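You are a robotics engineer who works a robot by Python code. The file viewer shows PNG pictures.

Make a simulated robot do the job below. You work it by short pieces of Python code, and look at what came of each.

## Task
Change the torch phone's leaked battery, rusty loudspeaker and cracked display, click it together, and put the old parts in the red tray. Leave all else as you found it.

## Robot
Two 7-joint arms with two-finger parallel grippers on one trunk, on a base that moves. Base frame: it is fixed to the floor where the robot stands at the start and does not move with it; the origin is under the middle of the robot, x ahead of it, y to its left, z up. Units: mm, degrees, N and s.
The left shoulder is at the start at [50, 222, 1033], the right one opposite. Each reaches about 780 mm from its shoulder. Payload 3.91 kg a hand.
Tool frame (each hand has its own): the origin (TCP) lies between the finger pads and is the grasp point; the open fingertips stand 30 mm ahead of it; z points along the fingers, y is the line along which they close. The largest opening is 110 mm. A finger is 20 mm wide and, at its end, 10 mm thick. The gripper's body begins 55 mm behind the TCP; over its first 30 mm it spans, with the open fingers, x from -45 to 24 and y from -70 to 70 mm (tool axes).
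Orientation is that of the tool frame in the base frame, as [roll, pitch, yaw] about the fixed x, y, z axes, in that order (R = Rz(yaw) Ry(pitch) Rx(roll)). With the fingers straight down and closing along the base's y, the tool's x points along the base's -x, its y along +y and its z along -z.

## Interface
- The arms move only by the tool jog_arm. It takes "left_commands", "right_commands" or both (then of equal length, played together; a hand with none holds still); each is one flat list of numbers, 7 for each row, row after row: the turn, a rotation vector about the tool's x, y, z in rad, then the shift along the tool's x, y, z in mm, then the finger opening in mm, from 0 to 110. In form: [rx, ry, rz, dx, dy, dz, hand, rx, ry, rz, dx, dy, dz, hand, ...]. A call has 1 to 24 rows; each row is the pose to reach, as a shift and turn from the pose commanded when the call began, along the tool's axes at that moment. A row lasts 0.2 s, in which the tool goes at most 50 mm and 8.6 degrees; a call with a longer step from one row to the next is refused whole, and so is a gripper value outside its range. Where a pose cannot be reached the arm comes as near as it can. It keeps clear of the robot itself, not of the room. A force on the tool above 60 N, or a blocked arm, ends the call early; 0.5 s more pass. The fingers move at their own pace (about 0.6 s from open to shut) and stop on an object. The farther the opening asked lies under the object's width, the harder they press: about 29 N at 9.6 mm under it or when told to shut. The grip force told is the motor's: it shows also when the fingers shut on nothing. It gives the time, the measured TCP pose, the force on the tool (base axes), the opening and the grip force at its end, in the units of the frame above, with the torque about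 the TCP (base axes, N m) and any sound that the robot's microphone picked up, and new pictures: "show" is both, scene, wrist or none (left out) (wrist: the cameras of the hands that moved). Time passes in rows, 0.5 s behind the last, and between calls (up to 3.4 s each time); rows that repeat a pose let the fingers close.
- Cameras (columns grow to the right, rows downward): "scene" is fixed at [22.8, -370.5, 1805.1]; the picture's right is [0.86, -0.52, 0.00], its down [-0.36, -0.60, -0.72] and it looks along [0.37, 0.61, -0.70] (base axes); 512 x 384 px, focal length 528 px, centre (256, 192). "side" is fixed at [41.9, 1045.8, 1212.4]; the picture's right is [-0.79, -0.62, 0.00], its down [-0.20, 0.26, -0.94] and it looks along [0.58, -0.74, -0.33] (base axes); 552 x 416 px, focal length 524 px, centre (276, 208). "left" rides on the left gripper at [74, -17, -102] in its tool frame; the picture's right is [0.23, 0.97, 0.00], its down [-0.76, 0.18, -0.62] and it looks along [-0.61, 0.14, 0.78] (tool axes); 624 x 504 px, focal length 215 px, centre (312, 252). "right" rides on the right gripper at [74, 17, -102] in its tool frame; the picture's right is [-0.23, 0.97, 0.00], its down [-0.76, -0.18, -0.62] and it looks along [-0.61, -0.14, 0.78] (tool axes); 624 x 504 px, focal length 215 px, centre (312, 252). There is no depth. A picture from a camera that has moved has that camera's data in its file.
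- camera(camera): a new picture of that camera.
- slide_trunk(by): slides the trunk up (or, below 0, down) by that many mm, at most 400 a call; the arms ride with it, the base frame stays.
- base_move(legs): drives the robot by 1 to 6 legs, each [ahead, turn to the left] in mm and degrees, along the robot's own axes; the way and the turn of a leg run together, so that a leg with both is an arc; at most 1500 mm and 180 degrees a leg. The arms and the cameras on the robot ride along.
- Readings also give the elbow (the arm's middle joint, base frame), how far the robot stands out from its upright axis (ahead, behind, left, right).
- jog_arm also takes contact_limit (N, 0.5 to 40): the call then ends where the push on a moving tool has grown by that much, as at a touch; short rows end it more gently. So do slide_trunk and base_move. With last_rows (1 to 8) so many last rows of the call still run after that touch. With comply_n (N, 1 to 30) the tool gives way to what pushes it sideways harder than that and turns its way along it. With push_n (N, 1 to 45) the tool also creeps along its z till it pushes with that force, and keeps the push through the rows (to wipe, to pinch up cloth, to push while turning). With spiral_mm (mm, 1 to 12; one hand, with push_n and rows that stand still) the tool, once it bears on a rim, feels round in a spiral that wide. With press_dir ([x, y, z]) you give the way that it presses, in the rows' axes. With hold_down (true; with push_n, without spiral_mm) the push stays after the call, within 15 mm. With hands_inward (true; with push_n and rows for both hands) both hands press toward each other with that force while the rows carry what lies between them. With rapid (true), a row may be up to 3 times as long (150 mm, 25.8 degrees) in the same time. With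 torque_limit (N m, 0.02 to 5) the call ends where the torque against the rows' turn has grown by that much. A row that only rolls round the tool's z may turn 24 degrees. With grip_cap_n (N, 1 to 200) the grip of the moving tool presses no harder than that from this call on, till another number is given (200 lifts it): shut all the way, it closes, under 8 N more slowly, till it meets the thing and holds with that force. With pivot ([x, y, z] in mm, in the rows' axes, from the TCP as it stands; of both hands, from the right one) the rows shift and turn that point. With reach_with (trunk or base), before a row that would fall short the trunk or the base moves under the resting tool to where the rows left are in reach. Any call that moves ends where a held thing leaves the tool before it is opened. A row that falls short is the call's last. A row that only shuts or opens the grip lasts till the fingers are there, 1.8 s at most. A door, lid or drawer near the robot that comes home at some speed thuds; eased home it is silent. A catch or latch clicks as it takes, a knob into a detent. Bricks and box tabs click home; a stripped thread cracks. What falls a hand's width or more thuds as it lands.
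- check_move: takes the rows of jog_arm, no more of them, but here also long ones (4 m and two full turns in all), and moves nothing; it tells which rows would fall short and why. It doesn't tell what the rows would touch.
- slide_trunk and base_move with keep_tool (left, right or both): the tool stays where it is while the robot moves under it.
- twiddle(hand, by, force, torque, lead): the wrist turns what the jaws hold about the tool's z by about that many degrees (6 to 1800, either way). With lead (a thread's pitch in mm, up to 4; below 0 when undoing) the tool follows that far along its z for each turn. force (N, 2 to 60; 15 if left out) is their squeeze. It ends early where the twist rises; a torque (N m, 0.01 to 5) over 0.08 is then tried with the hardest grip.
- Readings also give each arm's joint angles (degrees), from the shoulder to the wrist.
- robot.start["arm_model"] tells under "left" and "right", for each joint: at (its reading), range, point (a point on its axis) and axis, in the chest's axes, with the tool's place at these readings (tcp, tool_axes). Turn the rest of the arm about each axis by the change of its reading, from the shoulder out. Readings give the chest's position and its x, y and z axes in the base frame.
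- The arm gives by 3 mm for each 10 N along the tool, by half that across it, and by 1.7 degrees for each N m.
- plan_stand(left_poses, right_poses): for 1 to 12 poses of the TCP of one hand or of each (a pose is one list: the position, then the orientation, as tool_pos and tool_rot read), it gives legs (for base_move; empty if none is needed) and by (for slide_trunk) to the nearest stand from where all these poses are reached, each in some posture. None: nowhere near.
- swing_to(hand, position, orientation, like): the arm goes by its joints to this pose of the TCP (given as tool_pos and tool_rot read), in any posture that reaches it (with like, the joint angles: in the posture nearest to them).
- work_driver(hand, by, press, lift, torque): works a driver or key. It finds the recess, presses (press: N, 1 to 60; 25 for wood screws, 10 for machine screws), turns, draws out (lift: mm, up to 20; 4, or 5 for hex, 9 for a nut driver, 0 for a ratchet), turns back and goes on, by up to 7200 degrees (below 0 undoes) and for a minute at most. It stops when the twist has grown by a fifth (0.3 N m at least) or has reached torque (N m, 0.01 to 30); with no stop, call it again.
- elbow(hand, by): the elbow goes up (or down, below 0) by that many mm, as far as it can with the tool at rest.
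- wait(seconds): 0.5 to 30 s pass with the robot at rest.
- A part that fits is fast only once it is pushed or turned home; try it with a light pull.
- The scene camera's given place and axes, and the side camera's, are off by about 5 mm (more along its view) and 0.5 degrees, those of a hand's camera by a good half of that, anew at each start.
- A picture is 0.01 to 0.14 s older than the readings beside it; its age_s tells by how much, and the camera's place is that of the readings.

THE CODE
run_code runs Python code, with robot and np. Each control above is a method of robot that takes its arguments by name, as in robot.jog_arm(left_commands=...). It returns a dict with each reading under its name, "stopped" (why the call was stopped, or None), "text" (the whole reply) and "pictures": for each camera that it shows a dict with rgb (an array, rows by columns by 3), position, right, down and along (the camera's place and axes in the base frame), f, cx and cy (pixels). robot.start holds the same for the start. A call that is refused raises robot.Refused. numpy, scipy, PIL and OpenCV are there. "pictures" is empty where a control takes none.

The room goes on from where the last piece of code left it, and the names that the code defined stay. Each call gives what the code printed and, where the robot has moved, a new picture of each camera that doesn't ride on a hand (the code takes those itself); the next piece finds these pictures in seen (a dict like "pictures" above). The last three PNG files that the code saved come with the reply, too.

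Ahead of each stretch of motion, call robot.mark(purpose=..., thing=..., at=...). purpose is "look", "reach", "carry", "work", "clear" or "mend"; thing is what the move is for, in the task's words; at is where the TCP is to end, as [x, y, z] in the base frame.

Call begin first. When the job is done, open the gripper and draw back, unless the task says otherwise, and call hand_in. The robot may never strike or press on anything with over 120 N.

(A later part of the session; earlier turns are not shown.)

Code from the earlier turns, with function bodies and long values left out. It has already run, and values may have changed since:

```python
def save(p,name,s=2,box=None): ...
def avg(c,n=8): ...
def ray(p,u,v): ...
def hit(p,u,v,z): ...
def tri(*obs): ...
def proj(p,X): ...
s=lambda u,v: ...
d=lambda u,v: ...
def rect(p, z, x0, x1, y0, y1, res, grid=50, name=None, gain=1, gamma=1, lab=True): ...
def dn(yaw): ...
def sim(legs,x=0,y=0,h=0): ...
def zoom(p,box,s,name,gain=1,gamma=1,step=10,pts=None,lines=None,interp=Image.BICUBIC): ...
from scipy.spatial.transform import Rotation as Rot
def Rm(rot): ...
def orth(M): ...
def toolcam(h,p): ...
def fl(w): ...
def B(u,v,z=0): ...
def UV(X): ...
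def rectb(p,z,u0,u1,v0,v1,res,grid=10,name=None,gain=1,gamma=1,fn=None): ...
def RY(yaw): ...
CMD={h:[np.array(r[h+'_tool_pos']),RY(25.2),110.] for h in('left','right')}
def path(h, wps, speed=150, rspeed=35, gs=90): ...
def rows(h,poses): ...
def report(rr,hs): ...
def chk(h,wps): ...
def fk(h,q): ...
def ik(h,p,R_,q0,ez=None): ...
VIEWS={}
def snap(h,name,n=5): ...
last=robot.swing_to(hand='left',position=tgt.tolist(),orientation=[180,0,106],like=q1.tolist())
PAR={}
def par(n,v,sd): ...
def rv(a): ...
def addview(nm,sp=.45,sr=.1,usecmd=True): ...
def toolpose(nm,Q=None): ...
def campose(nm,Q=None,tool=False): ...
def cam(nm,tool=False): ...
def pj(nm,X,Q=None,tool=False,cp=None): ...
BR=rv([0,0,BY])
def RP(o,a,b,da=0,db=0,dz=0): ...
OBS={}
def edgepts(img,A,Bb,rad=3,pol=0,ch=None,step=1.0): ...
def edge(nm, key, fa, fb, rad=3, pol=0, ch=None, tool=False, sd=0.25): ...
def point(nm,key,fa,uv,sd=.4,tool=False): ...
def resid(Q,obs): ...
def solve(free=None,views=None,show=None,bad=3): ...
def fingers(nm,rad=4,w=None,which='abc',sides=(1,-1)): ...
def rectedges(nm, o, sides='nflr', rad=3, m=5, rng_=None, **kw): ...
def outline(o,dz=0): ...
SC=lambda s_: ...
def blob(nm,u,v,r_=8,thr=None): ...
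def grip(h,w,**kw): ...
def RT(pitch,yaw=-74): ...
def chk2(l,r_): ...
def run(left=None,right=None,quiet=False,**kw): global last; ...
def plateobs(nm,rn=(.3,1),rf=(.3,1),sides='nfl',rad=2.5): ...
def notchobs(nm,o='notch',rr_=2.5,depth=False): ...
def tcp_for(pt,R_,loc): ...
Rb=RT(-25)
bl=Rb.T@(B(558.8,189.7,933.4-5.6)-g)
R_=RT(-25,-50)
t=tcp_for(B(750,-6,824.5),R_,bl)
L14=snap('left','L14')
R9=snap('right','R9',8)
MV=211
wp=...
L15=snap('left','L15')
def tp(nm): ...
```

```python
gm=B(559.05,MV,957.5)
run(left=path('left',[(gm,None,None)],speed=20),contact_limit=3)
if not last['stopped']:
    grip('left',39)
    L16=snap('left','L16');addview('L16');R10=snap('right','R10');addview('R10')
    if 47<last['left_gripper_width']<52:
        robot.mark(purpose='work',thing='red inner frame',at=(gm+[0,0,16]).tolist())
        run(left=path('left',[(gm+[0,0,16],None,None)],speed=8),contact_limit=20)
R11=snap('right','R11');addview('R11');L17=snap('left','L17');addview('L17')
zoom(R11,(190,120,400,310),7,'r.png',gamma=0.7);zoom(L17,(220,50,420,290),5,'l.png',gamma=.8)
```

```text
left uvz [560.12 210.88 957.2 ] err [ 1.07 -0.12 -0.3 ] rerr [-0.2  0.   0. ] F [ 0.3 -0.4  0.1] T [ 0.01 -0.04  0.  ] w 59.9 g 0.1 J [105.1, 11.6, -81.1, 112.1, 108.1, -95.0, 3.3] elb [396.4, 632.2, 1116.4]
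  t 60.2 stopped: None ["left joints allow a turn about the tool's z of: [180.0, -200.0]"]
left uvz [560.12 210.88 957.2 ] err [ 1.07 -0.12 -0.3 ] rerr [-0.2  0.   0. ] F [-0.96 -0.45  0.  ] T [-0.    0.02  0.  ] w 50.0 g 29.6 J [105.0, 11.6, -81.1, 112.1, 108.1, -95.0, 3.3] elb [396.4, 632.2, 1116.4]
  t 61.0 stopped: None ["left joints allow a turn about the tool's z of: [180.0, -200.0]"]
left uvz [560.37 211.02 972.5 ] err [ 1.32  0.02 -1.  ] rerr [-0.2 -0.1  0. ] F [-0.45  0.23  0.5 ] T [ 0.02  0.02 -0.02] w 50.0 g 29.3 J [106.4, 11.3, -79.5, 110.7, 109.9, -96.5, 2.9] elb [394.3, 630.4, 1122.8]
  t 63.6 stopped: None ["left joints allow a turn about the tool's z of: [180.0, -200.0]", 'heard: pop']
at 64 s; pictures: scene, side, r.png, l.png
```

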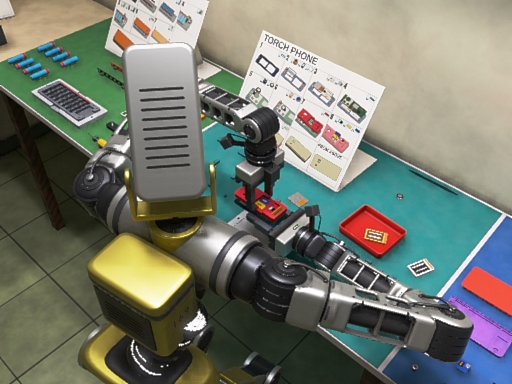

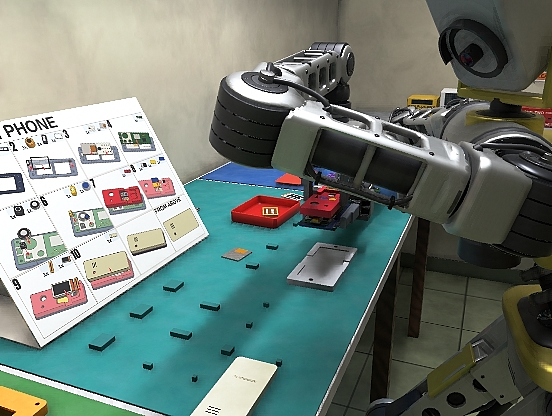

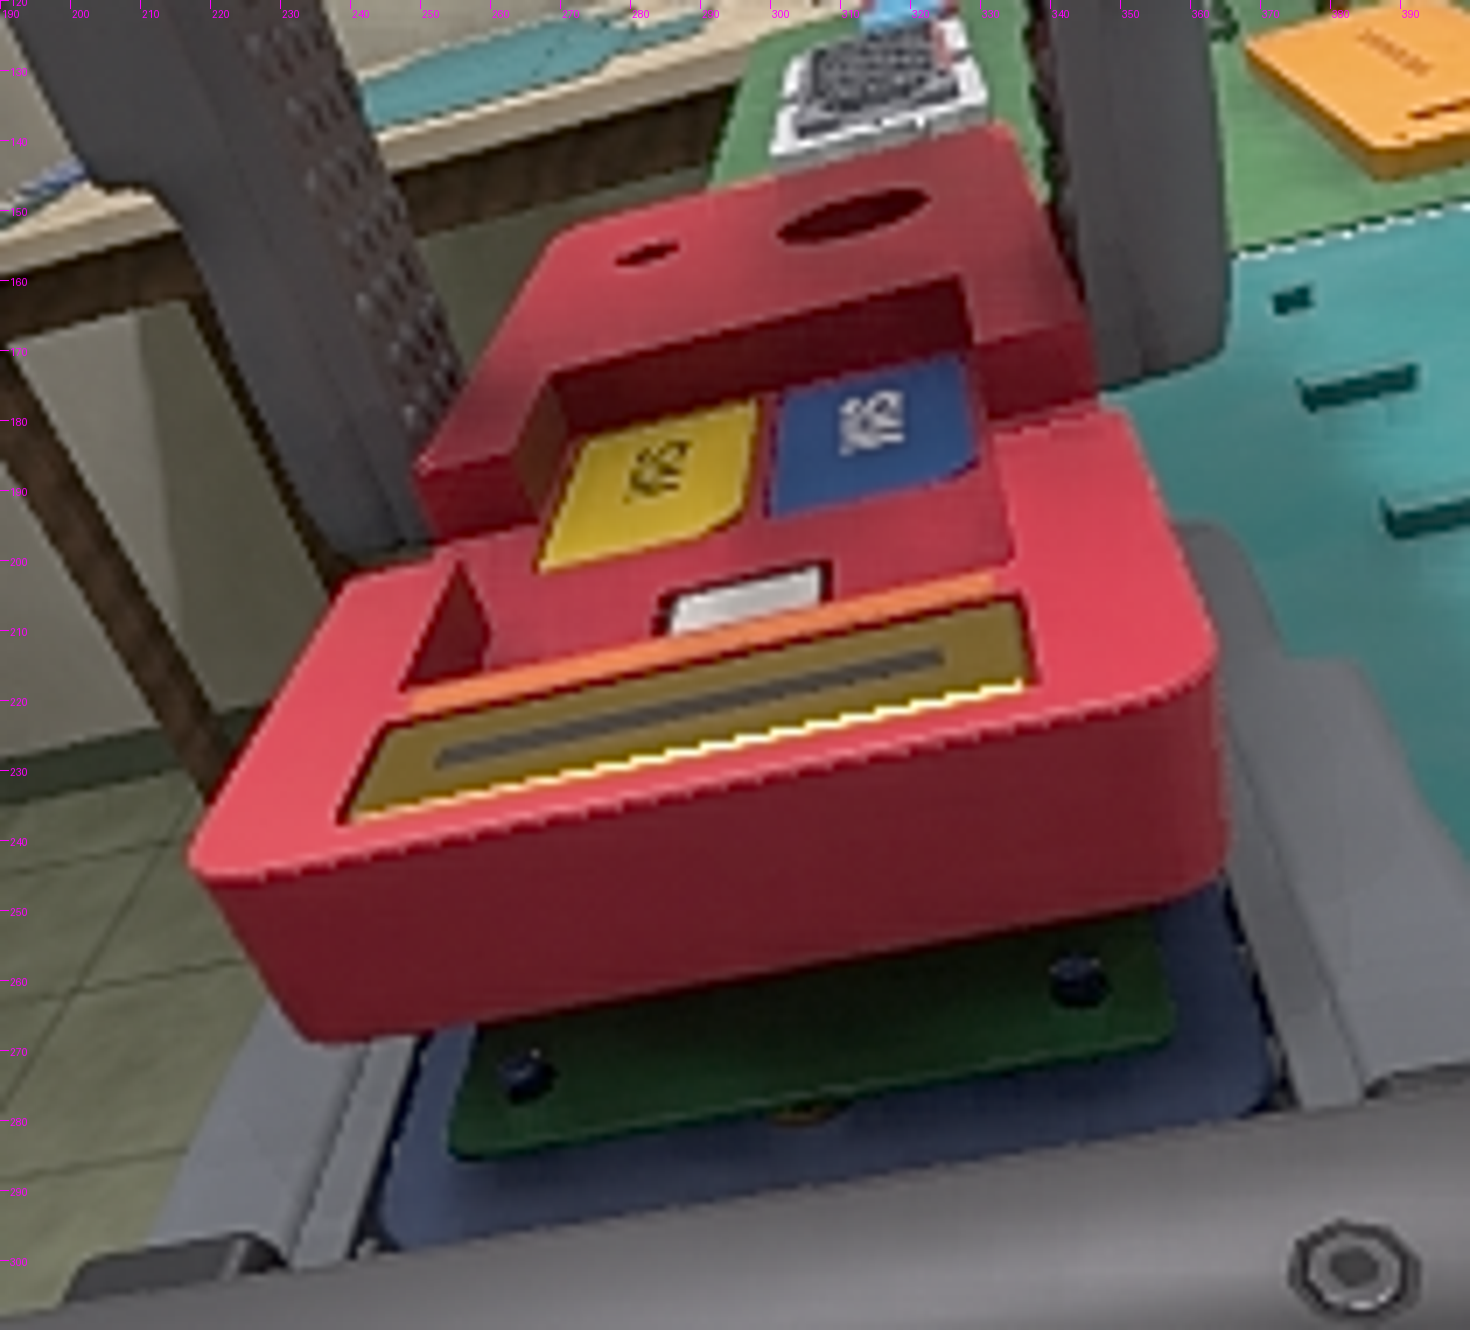

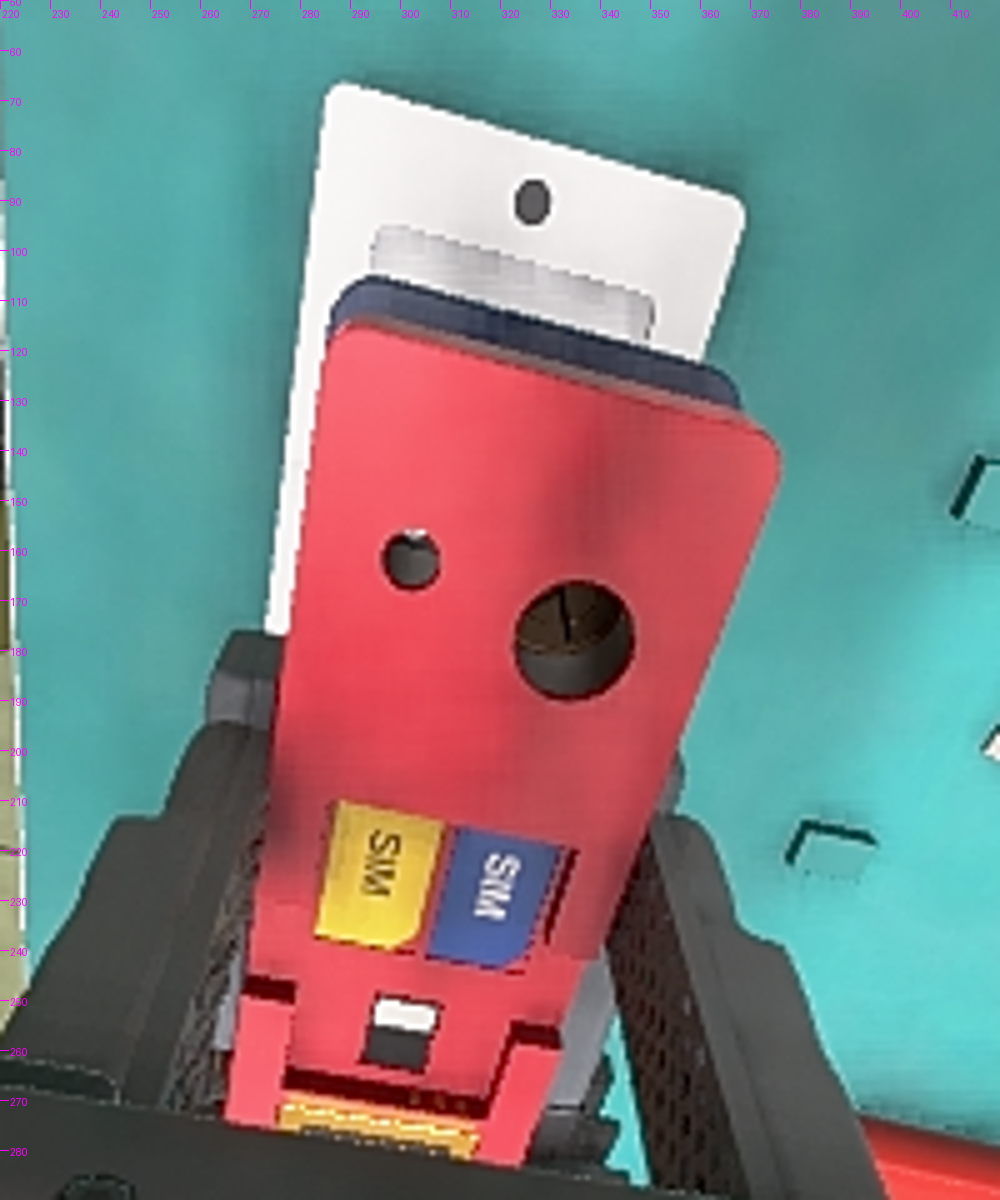

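```python
AU,AV=548,388
robot.mark(purpose='carry',thing='red inner frame',at=B(AU,AV,858).tolist())
run(left=path('left',[(B(559,MV+2,984),None,None),(B(553,345,982),None,None),(B(AU,AV,945),None,None),(B(AU,AV,866),None,None)],speed=130))
run(left=path('left',[(B(AU,AV,853),None,None)],speed=9),contact_limit=2)
MID_DOWN=UV(CMD['left'][0]);print(MID_DOWN)
L18=snap('left','L18');addview('L18');save(L18,'l.png',2)
R12=snap('right','R12',8);addview('R12');zoom(R12,(210,150,400,310),8,'r.png',gamma=0.8)
```

```text
left uvz [547.86 389.06 866.3 ] err [-0.14  1.06  0.3 ] rerr [-0.2 -0.1  0. ] F [ 0.45  0.49 -0.7 ] T [ 0.02 -0.02 -0.02] w 50.0 g 29.0 J [88.9, 50.4, -84.7, 133.5, 92.5, -93.5, -15.9] elb [249.2, 759.6, 1035.0]
  t 66.6 stopped: None ["left joints allow a turn about the tool's z of: [150.0, -180.0]"]
left uvz [547.67 386.93 858.2 ] err [-0.33 -1.07 -0.5 ] rerr [-0.2  0.   0. ] F [0.23 0.45 0.1 ] T [ 0.01 -0.01  0.  ] w 50.0 g 28.4 J [87.7, 50.3, -85.5, 133.7, 90.9, -92.8, -15.8] elb [251.7, 760.7, 1029.2]
  t 68.6 stopped: stopped in row 7 (left hand): the force on the tool changed by as much as was asked; the commanded pose now lies on the row's line, as far along as the tool got ["left joints allow a turn about the tool's z of: [150.0, -180.0]", "stopped in row 7 (left hand): the force on the tool changed by as much as was asked; the commanded pose now lies on the row's line, as far along as the tool got"]
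[548.  388.  858.7]
at 69 s; pictures: scene, side, l.png, r.png
```

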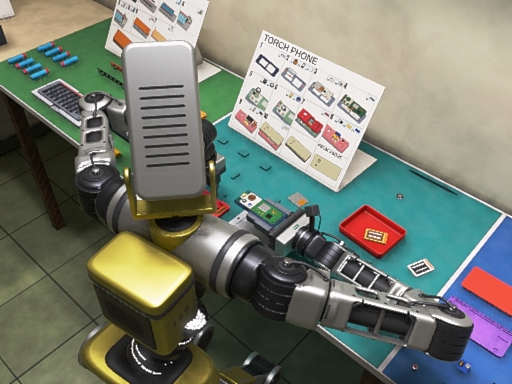

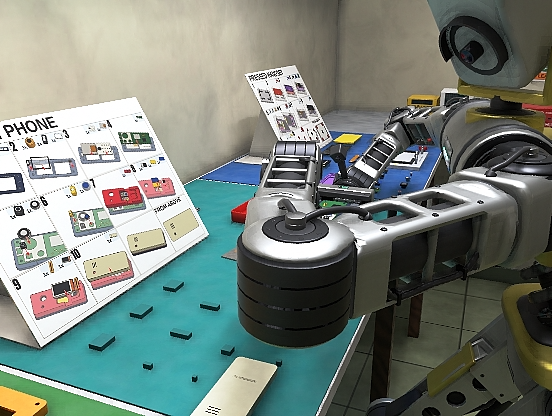

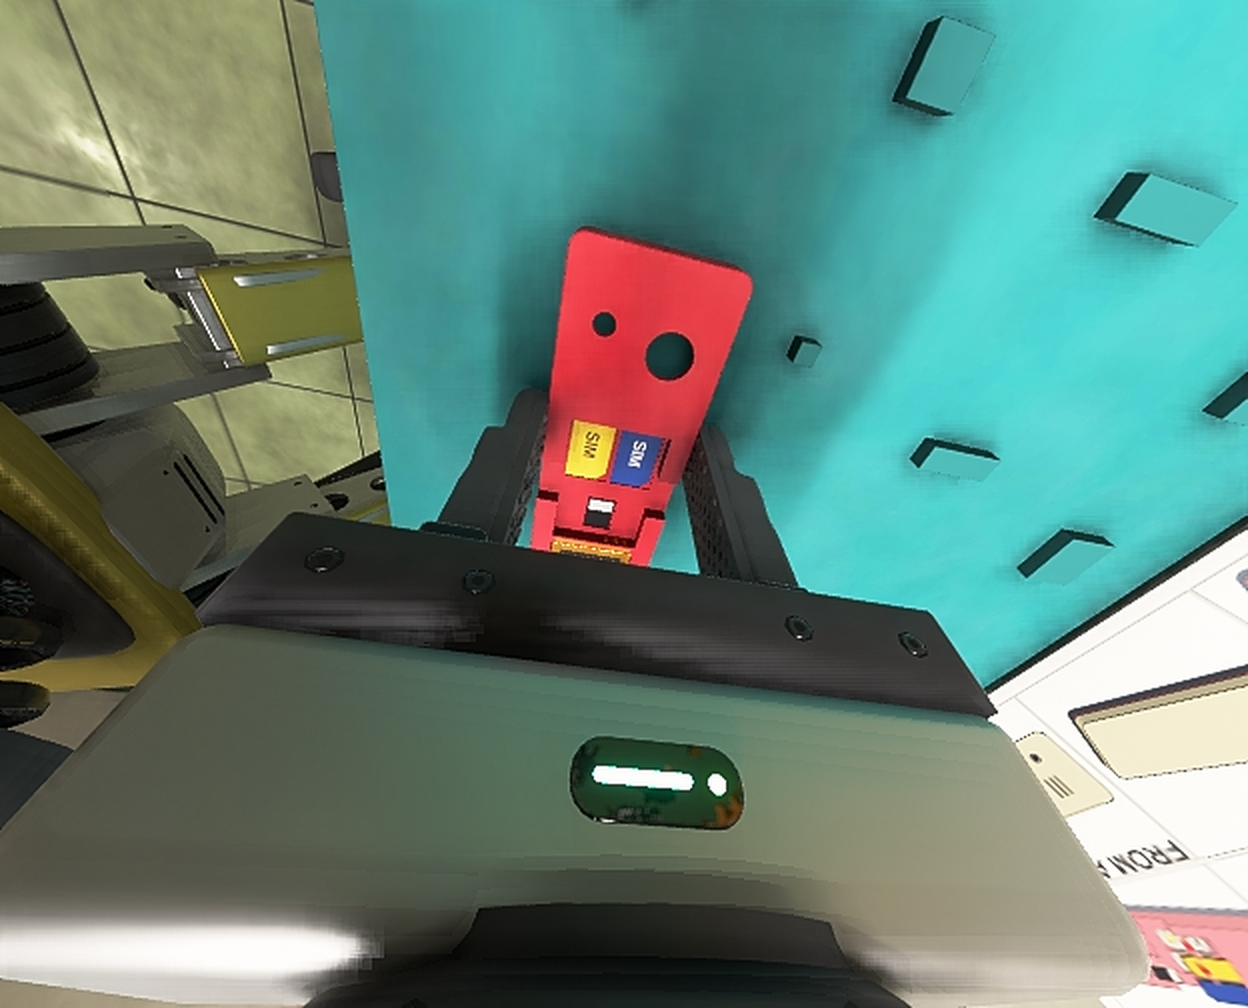

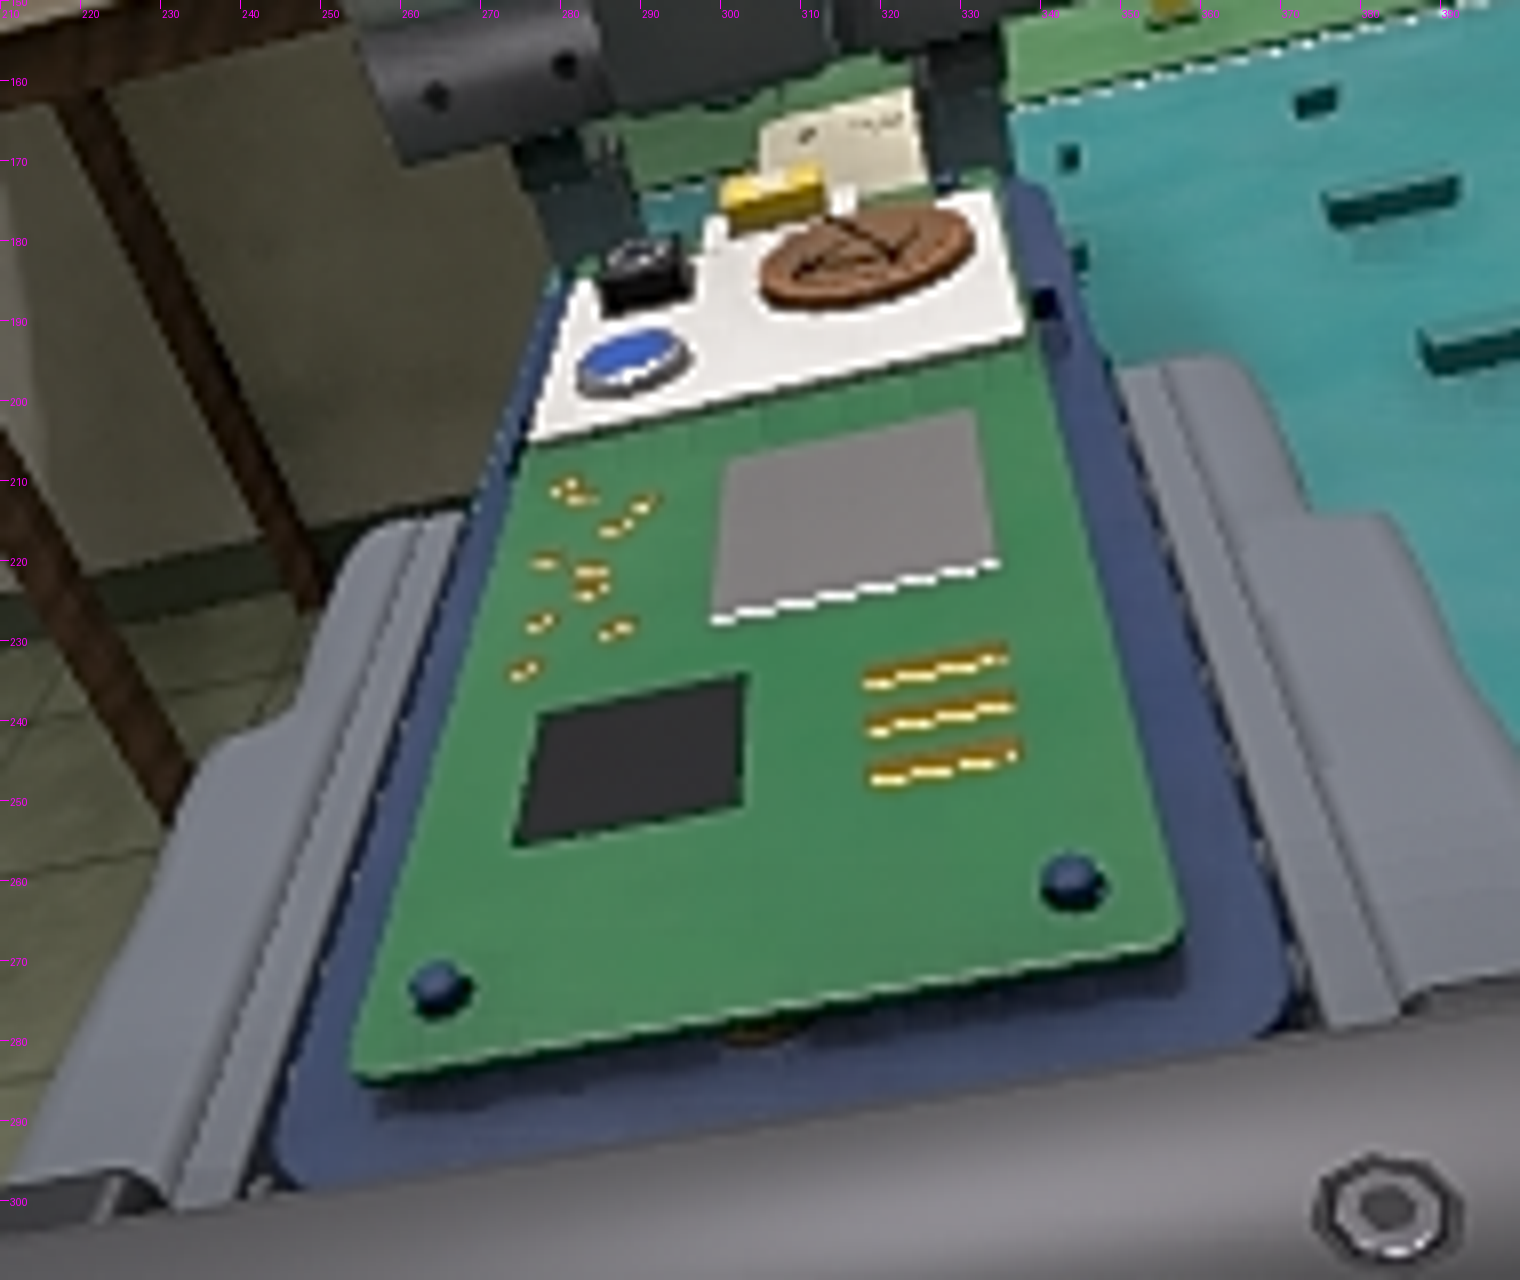

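```python
robot.mark(purpose='clear',thing='red inner frame',at=B(AU,AV,890).tolist())
grip('left',60,quiet=True)
robot.mark(purpose='reach',thing='rusty loudspeaker',at=B(567,240,985).tolist())
run(left=path('left',[(B(AU,AV,880),None,60),(B(AU,AV-3,950),None,48),(B(555,340,985),None,38),(B(567,240,985),None,28)],speed=140))
L19=snap('left','L19',8);addview('L19');zoom(L19,(230,80,400,290),7,'l.png')
rectb(cam('L19'),928,520,600,135,280,.1,10,'l2.png')
```

```text
left uvz [566.86 240.16 983.9 ] err [-0.14  0.16 -1.1 ] rerr [0.3 0.1 0.1] F [1.14 0.71 0.4 ] T [-0.01  0.04  0.  ] w 28.6 g 0.1 J [105.5, 16.1, -77.5, 111.8, 110.4, -99.9, -0.1] elb [383.9, 651.7, 1120.2]
  t 72.0 stopped: None ["left joints allow a turn about the tool's z of: [170.0, -210.0]"]
at 72 s; pictures: scene, side, l.png, l2.png
```

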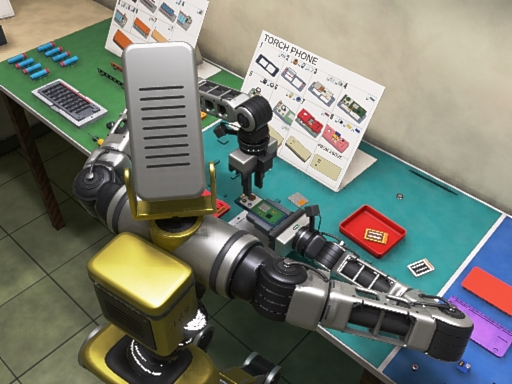

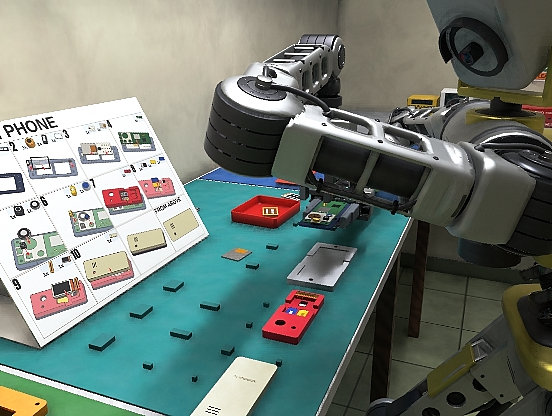

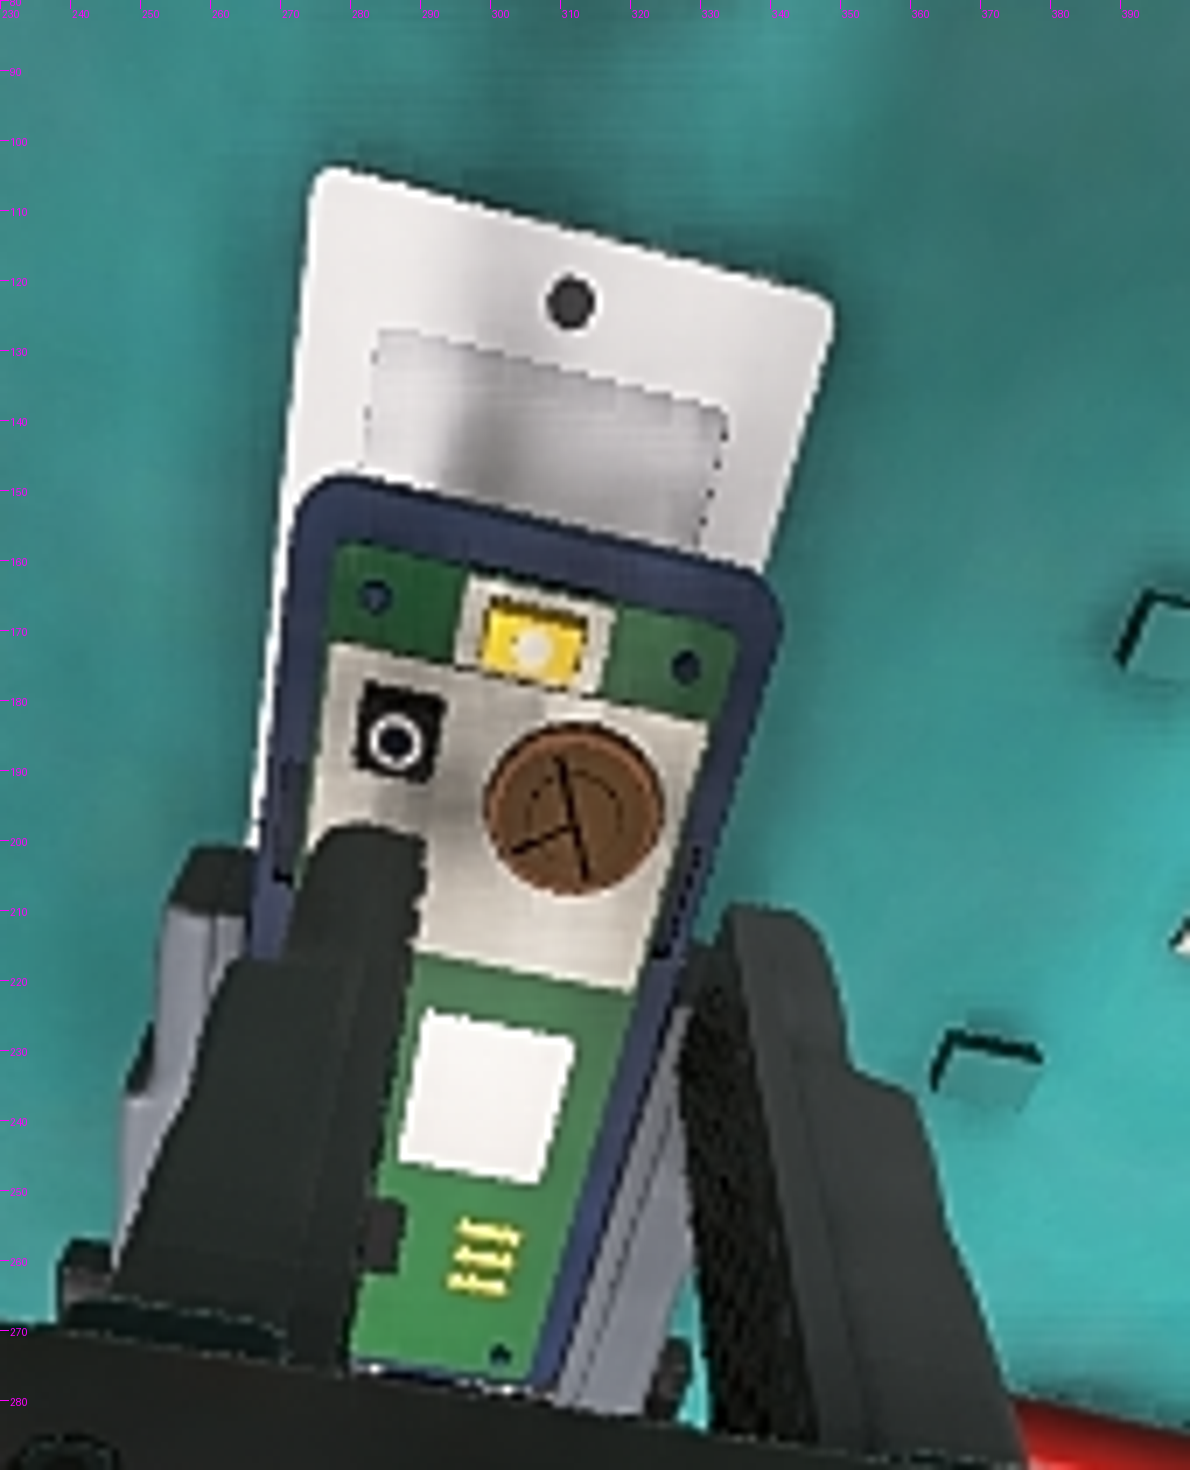

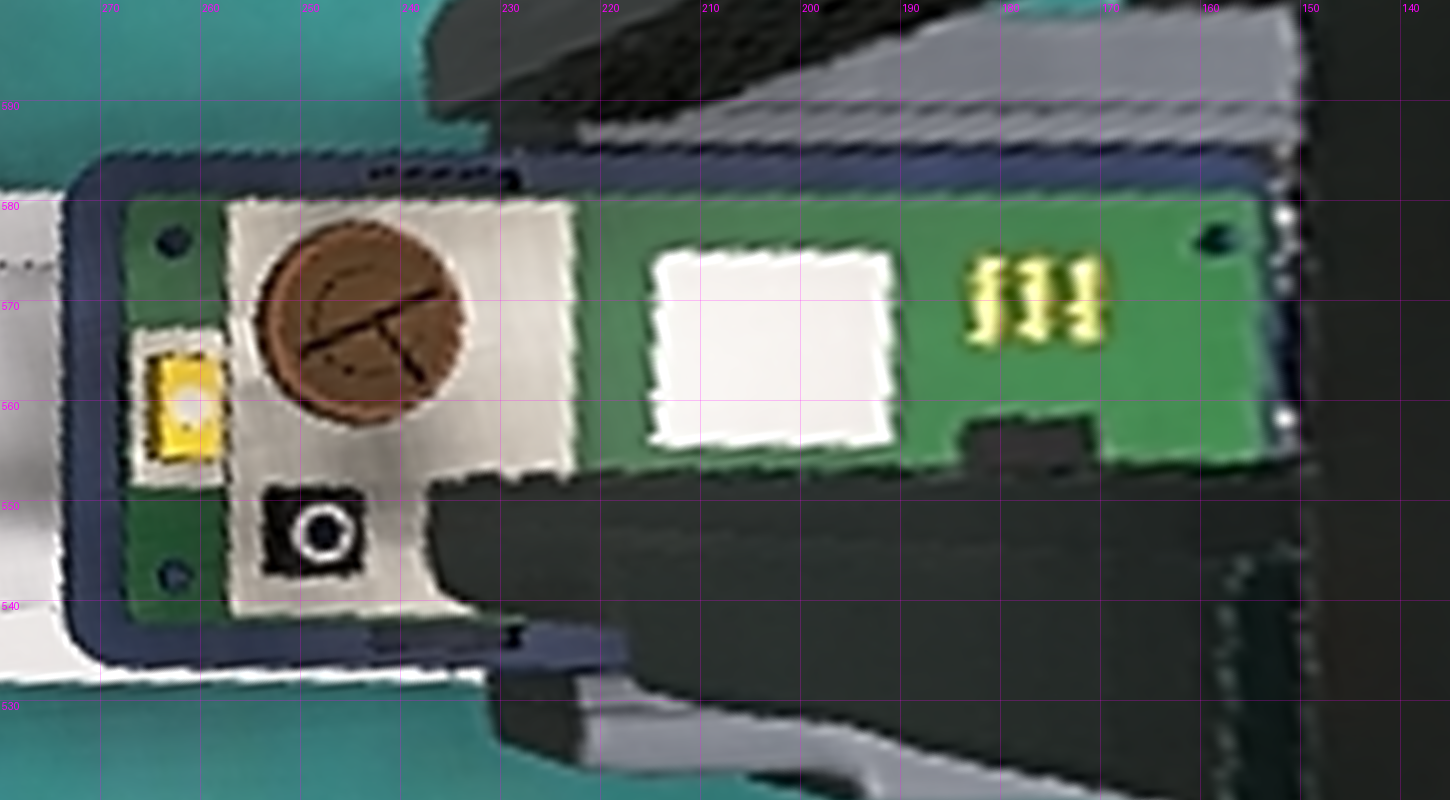

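```python
def resid(Q,obs):
    o=[];cps={}
    for k,nm,fa,fb,pts,sd,tool in obs:
        if (nm,tool) not in cps: cps[(nm,tool)]=campose(nm,Q,tool)
        cp=cps[(nm,tool)]
        if k=='p': o.append((pj(nm,fa(Q),cp=cp)-pts)/sd)
        elif k=='c':
            C=fa(Q,fb);A=pj(nm,C[0],cp=cp);Bb=pj(nm,C[1],cp=cp);d_=Bb-A;d_/=np.linalg.norm(d_,axis=1)[:,None];o.append(((pts-A)*np.stack([d_[:,1],-d_[:,0]],1)).sum(1)/sd)
        else:
            A,Bb=pj(nm,[fa(Q),fb(Q)],cp=cp);d_=(Bb-A)/np.linalg.norm(Bb-A);o.append((pts-A)@np.array([d_[1],-d_[0]])/sd)
    return o
def CP(o,dz=0,dr=0):
    def f(Q,ang):
        q=Q[o];z=dz(Q) if callable(dz) else dz;a=np.radians(ang);n=np.stack([np.cos(a),np.sin(a),0*a],1);t=np.stack([-np.sin(a),np.cos(a),0*a],1)
        X=np.array([q[0],q[1],q[2]+z])+(q[3]+dr)*n;return X@BR.T,(X+.3*t)@BR.T
    return f
def circ(nm,key,f,angs,rad=2,pol=0,ch=None,sd=.45,tool=False):
    angs=np.array(angs,float);C=f(PAR,angs);A=pj(nm,C[0],tool=tool);Bb=pj(nm,C[1],tool=tool);P_=[];K=[]
    for a,b,an in zip(A,Bb,angs):
        d_=(b-a)/np.linalg.norm(b-a);e=edgepts(VIEWS[nm]['rgb'],a-1.5*d_,a+1.5*d_,rad,pol,ch,step=.5)
        if e is not None:P_.append(e.mean(0));K.append(an)
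    if K: OBS[(nm,key)]=('c',nm,f,np.array(K),np.array(P_),sd,tool)
    return len(K)
def ring(o,dz=0): return list(CP(o,dz)(PAR,np.arange(0,361,10.))[0])
a=cam('L19');b=cam('R12')
l=lambda x,y:(a,230+x/7,80+y/7);rr2=lambda x,y:(b,210+x/8,150+y/8)
for n_,o1,o2 in[('carrier far right',l(628,992),rr2(1026,333)),('carrier far left',l(707,724),rr2(995,190)),('carrier near left',l(332,643),rr2(580,281)),('shield FR',l(540,1185),rr2(1000,560)),('shield NL',l(426,1009),rr2(728,460)),('shield FL',l(575,1038),rr2(975,408)),('crack',l(572,824),rr2(868,245)),('lens',l(395,741),rr2(640,258)),('led',l(533,648),rr2(770,183)),('peg',l(500,1356),rr2(1074,872))]:
    X,e=tri(o1,o2);print(n_,UV(X),e)
```

```text
carrier far right [579.87 221.61 926.09] [0.19, 0.19]
carrier far left [580.14 256.41 925.7 ] [0.15, 0.15]
carrier near left [538.65 256.25 926.21] [0.3, 0.3]
shield FR [575.27 189.   925.42] [0.11, 0.11]
shield NL [555.57 212.9  924.9 ] [0.03, 0.03]
shield FL [575.   212.87 924.88] [0.11, 0.11]
crack [567.93 242.7  928.2 ] [0.2, 0.2]
lens [546.75 248.47 929.72] [0.1, 0.1]
led [559.13 261.51 929.59] [0.14, 0.14]
peg [576.25 156.41 926.08] [0.08, 0.08]
at 72 s; pictures: none, as the robot has not moved
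```

```python
par('frm',[559.1,208.6,921.2,0,27.2,63],[2,2,2,1,2,2]);par('brd',[559.2,209,924.3,0,21.4,57],[2,3,2,1,2,3]);par('car',[559.3,239,926,0,20.7,17.4],[2,2,2,1,2,2]);par('spk',[568,242.8,928.2,10],[2,2,2,1]);par('mot',[547,230,928,5],[3,3,.5,1])
for it in range(3):
    rr_=3 if it==0 else 1.5
    plateobs('L19',(.3,1),(.5,1),rad=rr_);fingers('L19',2,sides=(-1,),which='bc')
    rectedges('L19','frm','nfl',rad=rr_,m=7,rng_={'n':(.4,1),'f':(.4,1)});rectedges('R12','frm','nf',rad=rr_,m=7,rng_={'n':(.3,.9),'f':(.3,.9)})
    rectedges('L19','brd','nfl',rad=rr_,m=2,rng_={'n':(.86,1),'f':(-.8,.1),'l':(.45,1)},ch=[0,1,-1]);edge('L19','brdl2',RP('brd',-.9,1),RP('brd',-.45,1),rr_,ch=[0,1,-1])
    rectedges('R12','brd','nfr',rad=rr_,m=3,rng_={'n':(-1,.1),'f':(-1,.1)},ch=[0,1,-1] );edge('R12','brdr',RP('brd',-.8,-1),RP('brd',.8,-1),rr_,ch=[0,1,0],pol=1)
    rectedges('L19','car','nflr',rad=rr_,m=1.5,rng_={'n':(.1,1),'r':(-.2,1),'l':(.45,1)},ch=[1,0,0]);edge('L19','carl2',RP('car',-.9,1),RP('car',-.45,1),rr_,ch=[1,0,0])
    rectedges('R12','car','nfr',rad=rr_,m=1.5,ch=[1,0,0])
    n1=circ('L19','spk',CP('spk'),np.arange(195,350,15),rr_,ch=[0,0,1]);n2=circ('R12','spk',CP('spk'),list(range(10,75,15))+list(range(140,175,15)),rr_,ch=[0,0,1])
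    n3=circ('L19','spkb',CP('spk',lambda Q:Q['car'][2]-Q['spk'][2]),np.arange(30,151,15),rr_,ch=[0,0,1]);n4=circ('R12','spkb',CP('spk',lambda Q:Q['car'][2]-Q['spk'][2]),np.arange(200,341,15),rr_,ch=[0,0,1])
    circ('R12','mot',CP('mot'),np.arange(15,170,25),rr_,ch=[1,0,0]);circ('R12','motb',CP('mot',lambda Q:Q['car'][2]-Q['mot'][2]),np.arange(200,341,20),rr_,ch=[1,0,0])
    solve(show=['plate','mid','frm','brd','car','spk','mot','m_left','m_right'] if it==2 else [])
print(n1,n2,n3,n4);tp('L19');tp('R12')
ln=[outline(o) for o in('frm','brd','car')]+[ring('spk'),ring('mot')]
zoom(cam('R12'),(230,160,390,310),9,'r.png',lines=ln);zoom(cam('L19'),(250,140,360,285),10,'l.png',lines=ln)
```

```text
rms 0.75 n 210 [(('L19', 'fb-1'), [1.0, 1.0]), (('R12', 'spk'), [0.8, 1.4, 0.4, -1.5, -0.7, -0.7, 0.2, 1.2]), (('R12', 'mot'), [0.1, 0.6, -2.1, -1.9, 0.4, 0.4, 0.4]), (('R12', 'motb'), [-0.1, 0.2, -2.7, 0.3, 0.2, -0.0])]
rms 0.61 n 211 [(('L19', 'fb-1'), [1.0, 1.1])]
rms 0.62 n 211 [(('L19', 'fb-1'), [1.0, 1.1])]
  m_left [-0.49  1.71 -2.88 -0.    0.18  0.29] +- [0.26 0.23 0.25 0.07 0.11 0.06]
  m_right [-3.42  0.29  3.14  0.09  0.24 -0.05] +- [0.2  0.17 0.22 0.06 0.08 0.05]
  plate [559.19 208.6  832.44   0.09  38.86  80.82] +- [0.16 0.22 0.35 0.06 0.08 0.14]
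  mid [559.05 208.56 933.75   0.12  25.37  61.13] +- [0.17 0.18 0.28 0.08 0.06 0.15]
  frm [559.35 208.92 921.7    0.19  26.82  63.32] +- [0.29 1.42 0.56 0.29 0.15 1.42]
  brd [559.41 209.08 924.6    0.12  21.88  57.49] +- [0.21 0.31 0.62 0.17 0.19 0.4 ]
  car [559.38 239.02 926.18   0.15  20.89  17.36] +- [0.21 0.25 0.32 0.26 0.09 0.11]
  spk [567.65 243.94 928.56   9.85] +- [0.23 0.26 0.39 0.1 ]
  mot [546.99 230.74 927.99   4.72] +- [0.29 0.54 0.35 0.22]
11 7 9 10
L19 true [567.   239.85 984.12] true-cmd [-0.   -0.15 -0.88] rot [0.18 0.02 0.03]
R12 true [559.34 189.41 912.87] true-cmd [ 0.04 -0.59 -0.03] rot [ 0.02 -0.08  0.06]
at 72 s; pictures: r.png, l.png
```

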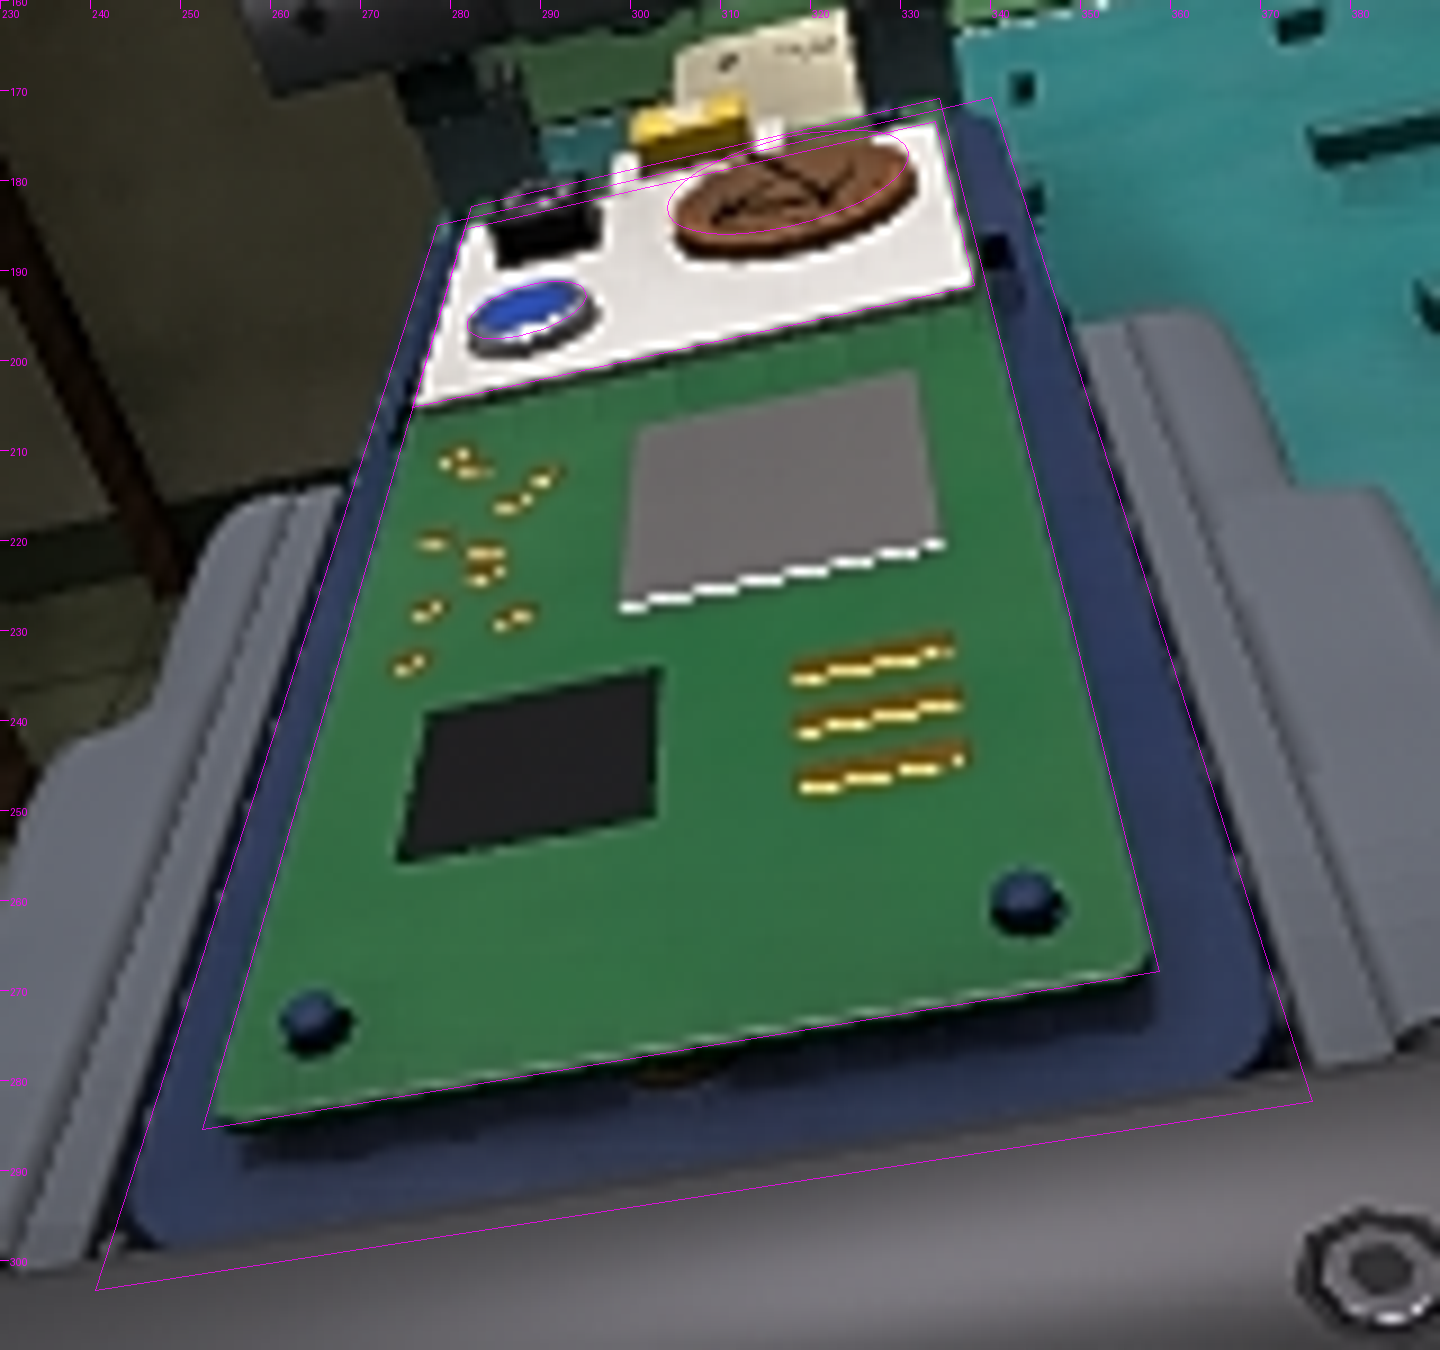

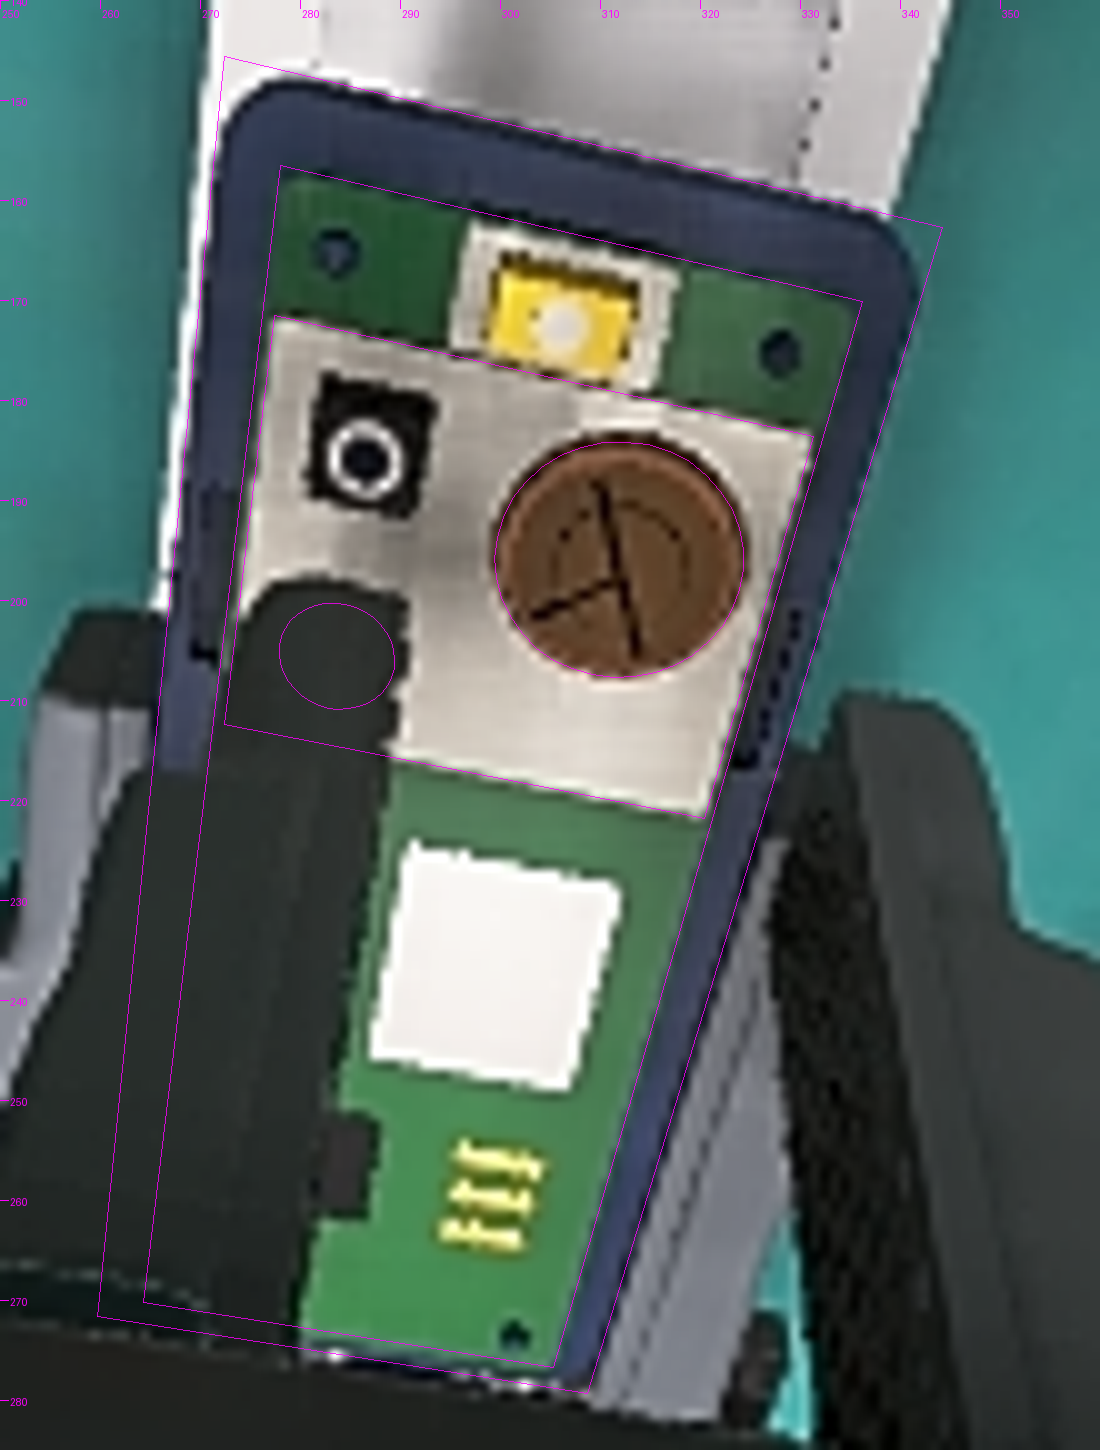

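```python
def clear(al,off,w):
    y=np.array([np.sin(np.radians(al)),np.cos(np.radians(al))]);t=np.array([y[1],-y[0]]);c=PAR['spk'][:2]+off*t
    def dist(P_,s_):
        d_=P_-c;a=np.maximum(np.abs(d_@t)-10,0);b=np.maximum(np.abs(d_@y-s_*(w/2+5))-5,0);return np.hypot(a,b).min()
    led=np.array([[564.4,v] for v in np.linspace(258,265,15)]);mot=np.array([[547+5*np.cos(a),230.7+5*np.sin(a)] for a in np.linspace(0,6.3,40)]);cm=np.array([[551.5,v] for v in np.linspace(244,254,9)])
    return round(dist(led,1),1),round(min(dist(mot,-1),dist(cm,-1)),1)
for al in(20,25,30):print(al,[(o,clear(al,o,24),clear(al,o,19)) for o in(2,3,4)])
al=25;off=3.5;Rs=RY(-74+90-al);tdir=np.array([np.cos(np.radians(al)),-np.sin(np.radians(al))])
sc=PAR['spk'][:2]+off*tdir
gs=B(sc[0],sc[1],926.1+30+.8)
print(UV(Rs[:,0]),UV(Rs[:,1]),UV(gs))
chk('left',[(gs+[0,0,10],Rs,24),(gs,Rs,24),(gs+[0,0,30],Rs,24),(B(670,170,975),RT(-10,-35),24),(B(728,52,920),RT(-18,-45),24),(B(728,52,862),RT(-18,-45),24)])
robot.mark(purpose='reach',thing='rusty loudspeaker',at=gs.tolist())
run(left=path('left',[(gs+[0,0,9],Rs,24)],speed=40,rspeed=38))
L20=snap('left','L20',8);addview('L20');R13=snap('right','R13');addview('R13')
zoom(cam('L20'),(220,130,400,290),8,'l.png',lines=[ring('spk'),outline('car'),outline('frm')])
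a,R_=toolpose('L20');zoom(cam('R13'),(250,130,380,230),10,'r.png',gamma=.8,lines=[[a+R_@np.array(x) for x in l] for l in fl(24)])
```

```text
20 [(2, (np.float64(0.0), np.float64(1.9)), (np.float64(0.0), np.float64(1.9))), (3, (np.float64(0.9), np.float64(2.9)), (np.float64(0.9), np.float64(2.9))), (4, (np.float64(1.9), np.float64(3.9)), (np.float64(1.9), np.float64(3.9)))]
25 [(2, (np.float64(1.1), np.float64(0.1)), (np.float64(0.9), np.float64(0.3))), (3, (np.float64(2.0), np.float64(1.1)), (np.float64(1.9), np.float64(1.3))), (4, (np.float64(3.0), np.float64(2.1)), (np.float64(2.9), np.float64(2.2)))]
30 [(2, (np.float64(2.3), np.float64(0.0)), (np.float64(1.8), np.float64(0.0))), (3, (np.float64(3.2), np.float64(0.0)), (np.float64(2.8), np.float64(0.0))), (4, (np.float64(4.1), np.float64(0.3)), (np.float64(3.8), np.float64(0.8)))]
[-0.91  0.42  0.  ] [0.42 0.91 0.  ] [570.82 242.46 956.9 ]
left every row is in reach
left uvz [569.7  242.46 966.3 ] err [-1.12 -0.    0.4 ] rerr [-0.   0.   0.3] F [ 0.23 -0.27 -0.8 ] T [ 0.   -0.02  0.  ] w 25.0 g 0.1 J [111.2, 18.0, -86.7, 113.3, 112.2, -91.0, 62.1] elb [368.9, 656.2, 1142.4]
  t 74.4 stopped: None ["left joints allow a turn about the tool's z of: [240.0, -150.0]"]
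at 74 s; pictures: scene, side, l.png, r.png
```

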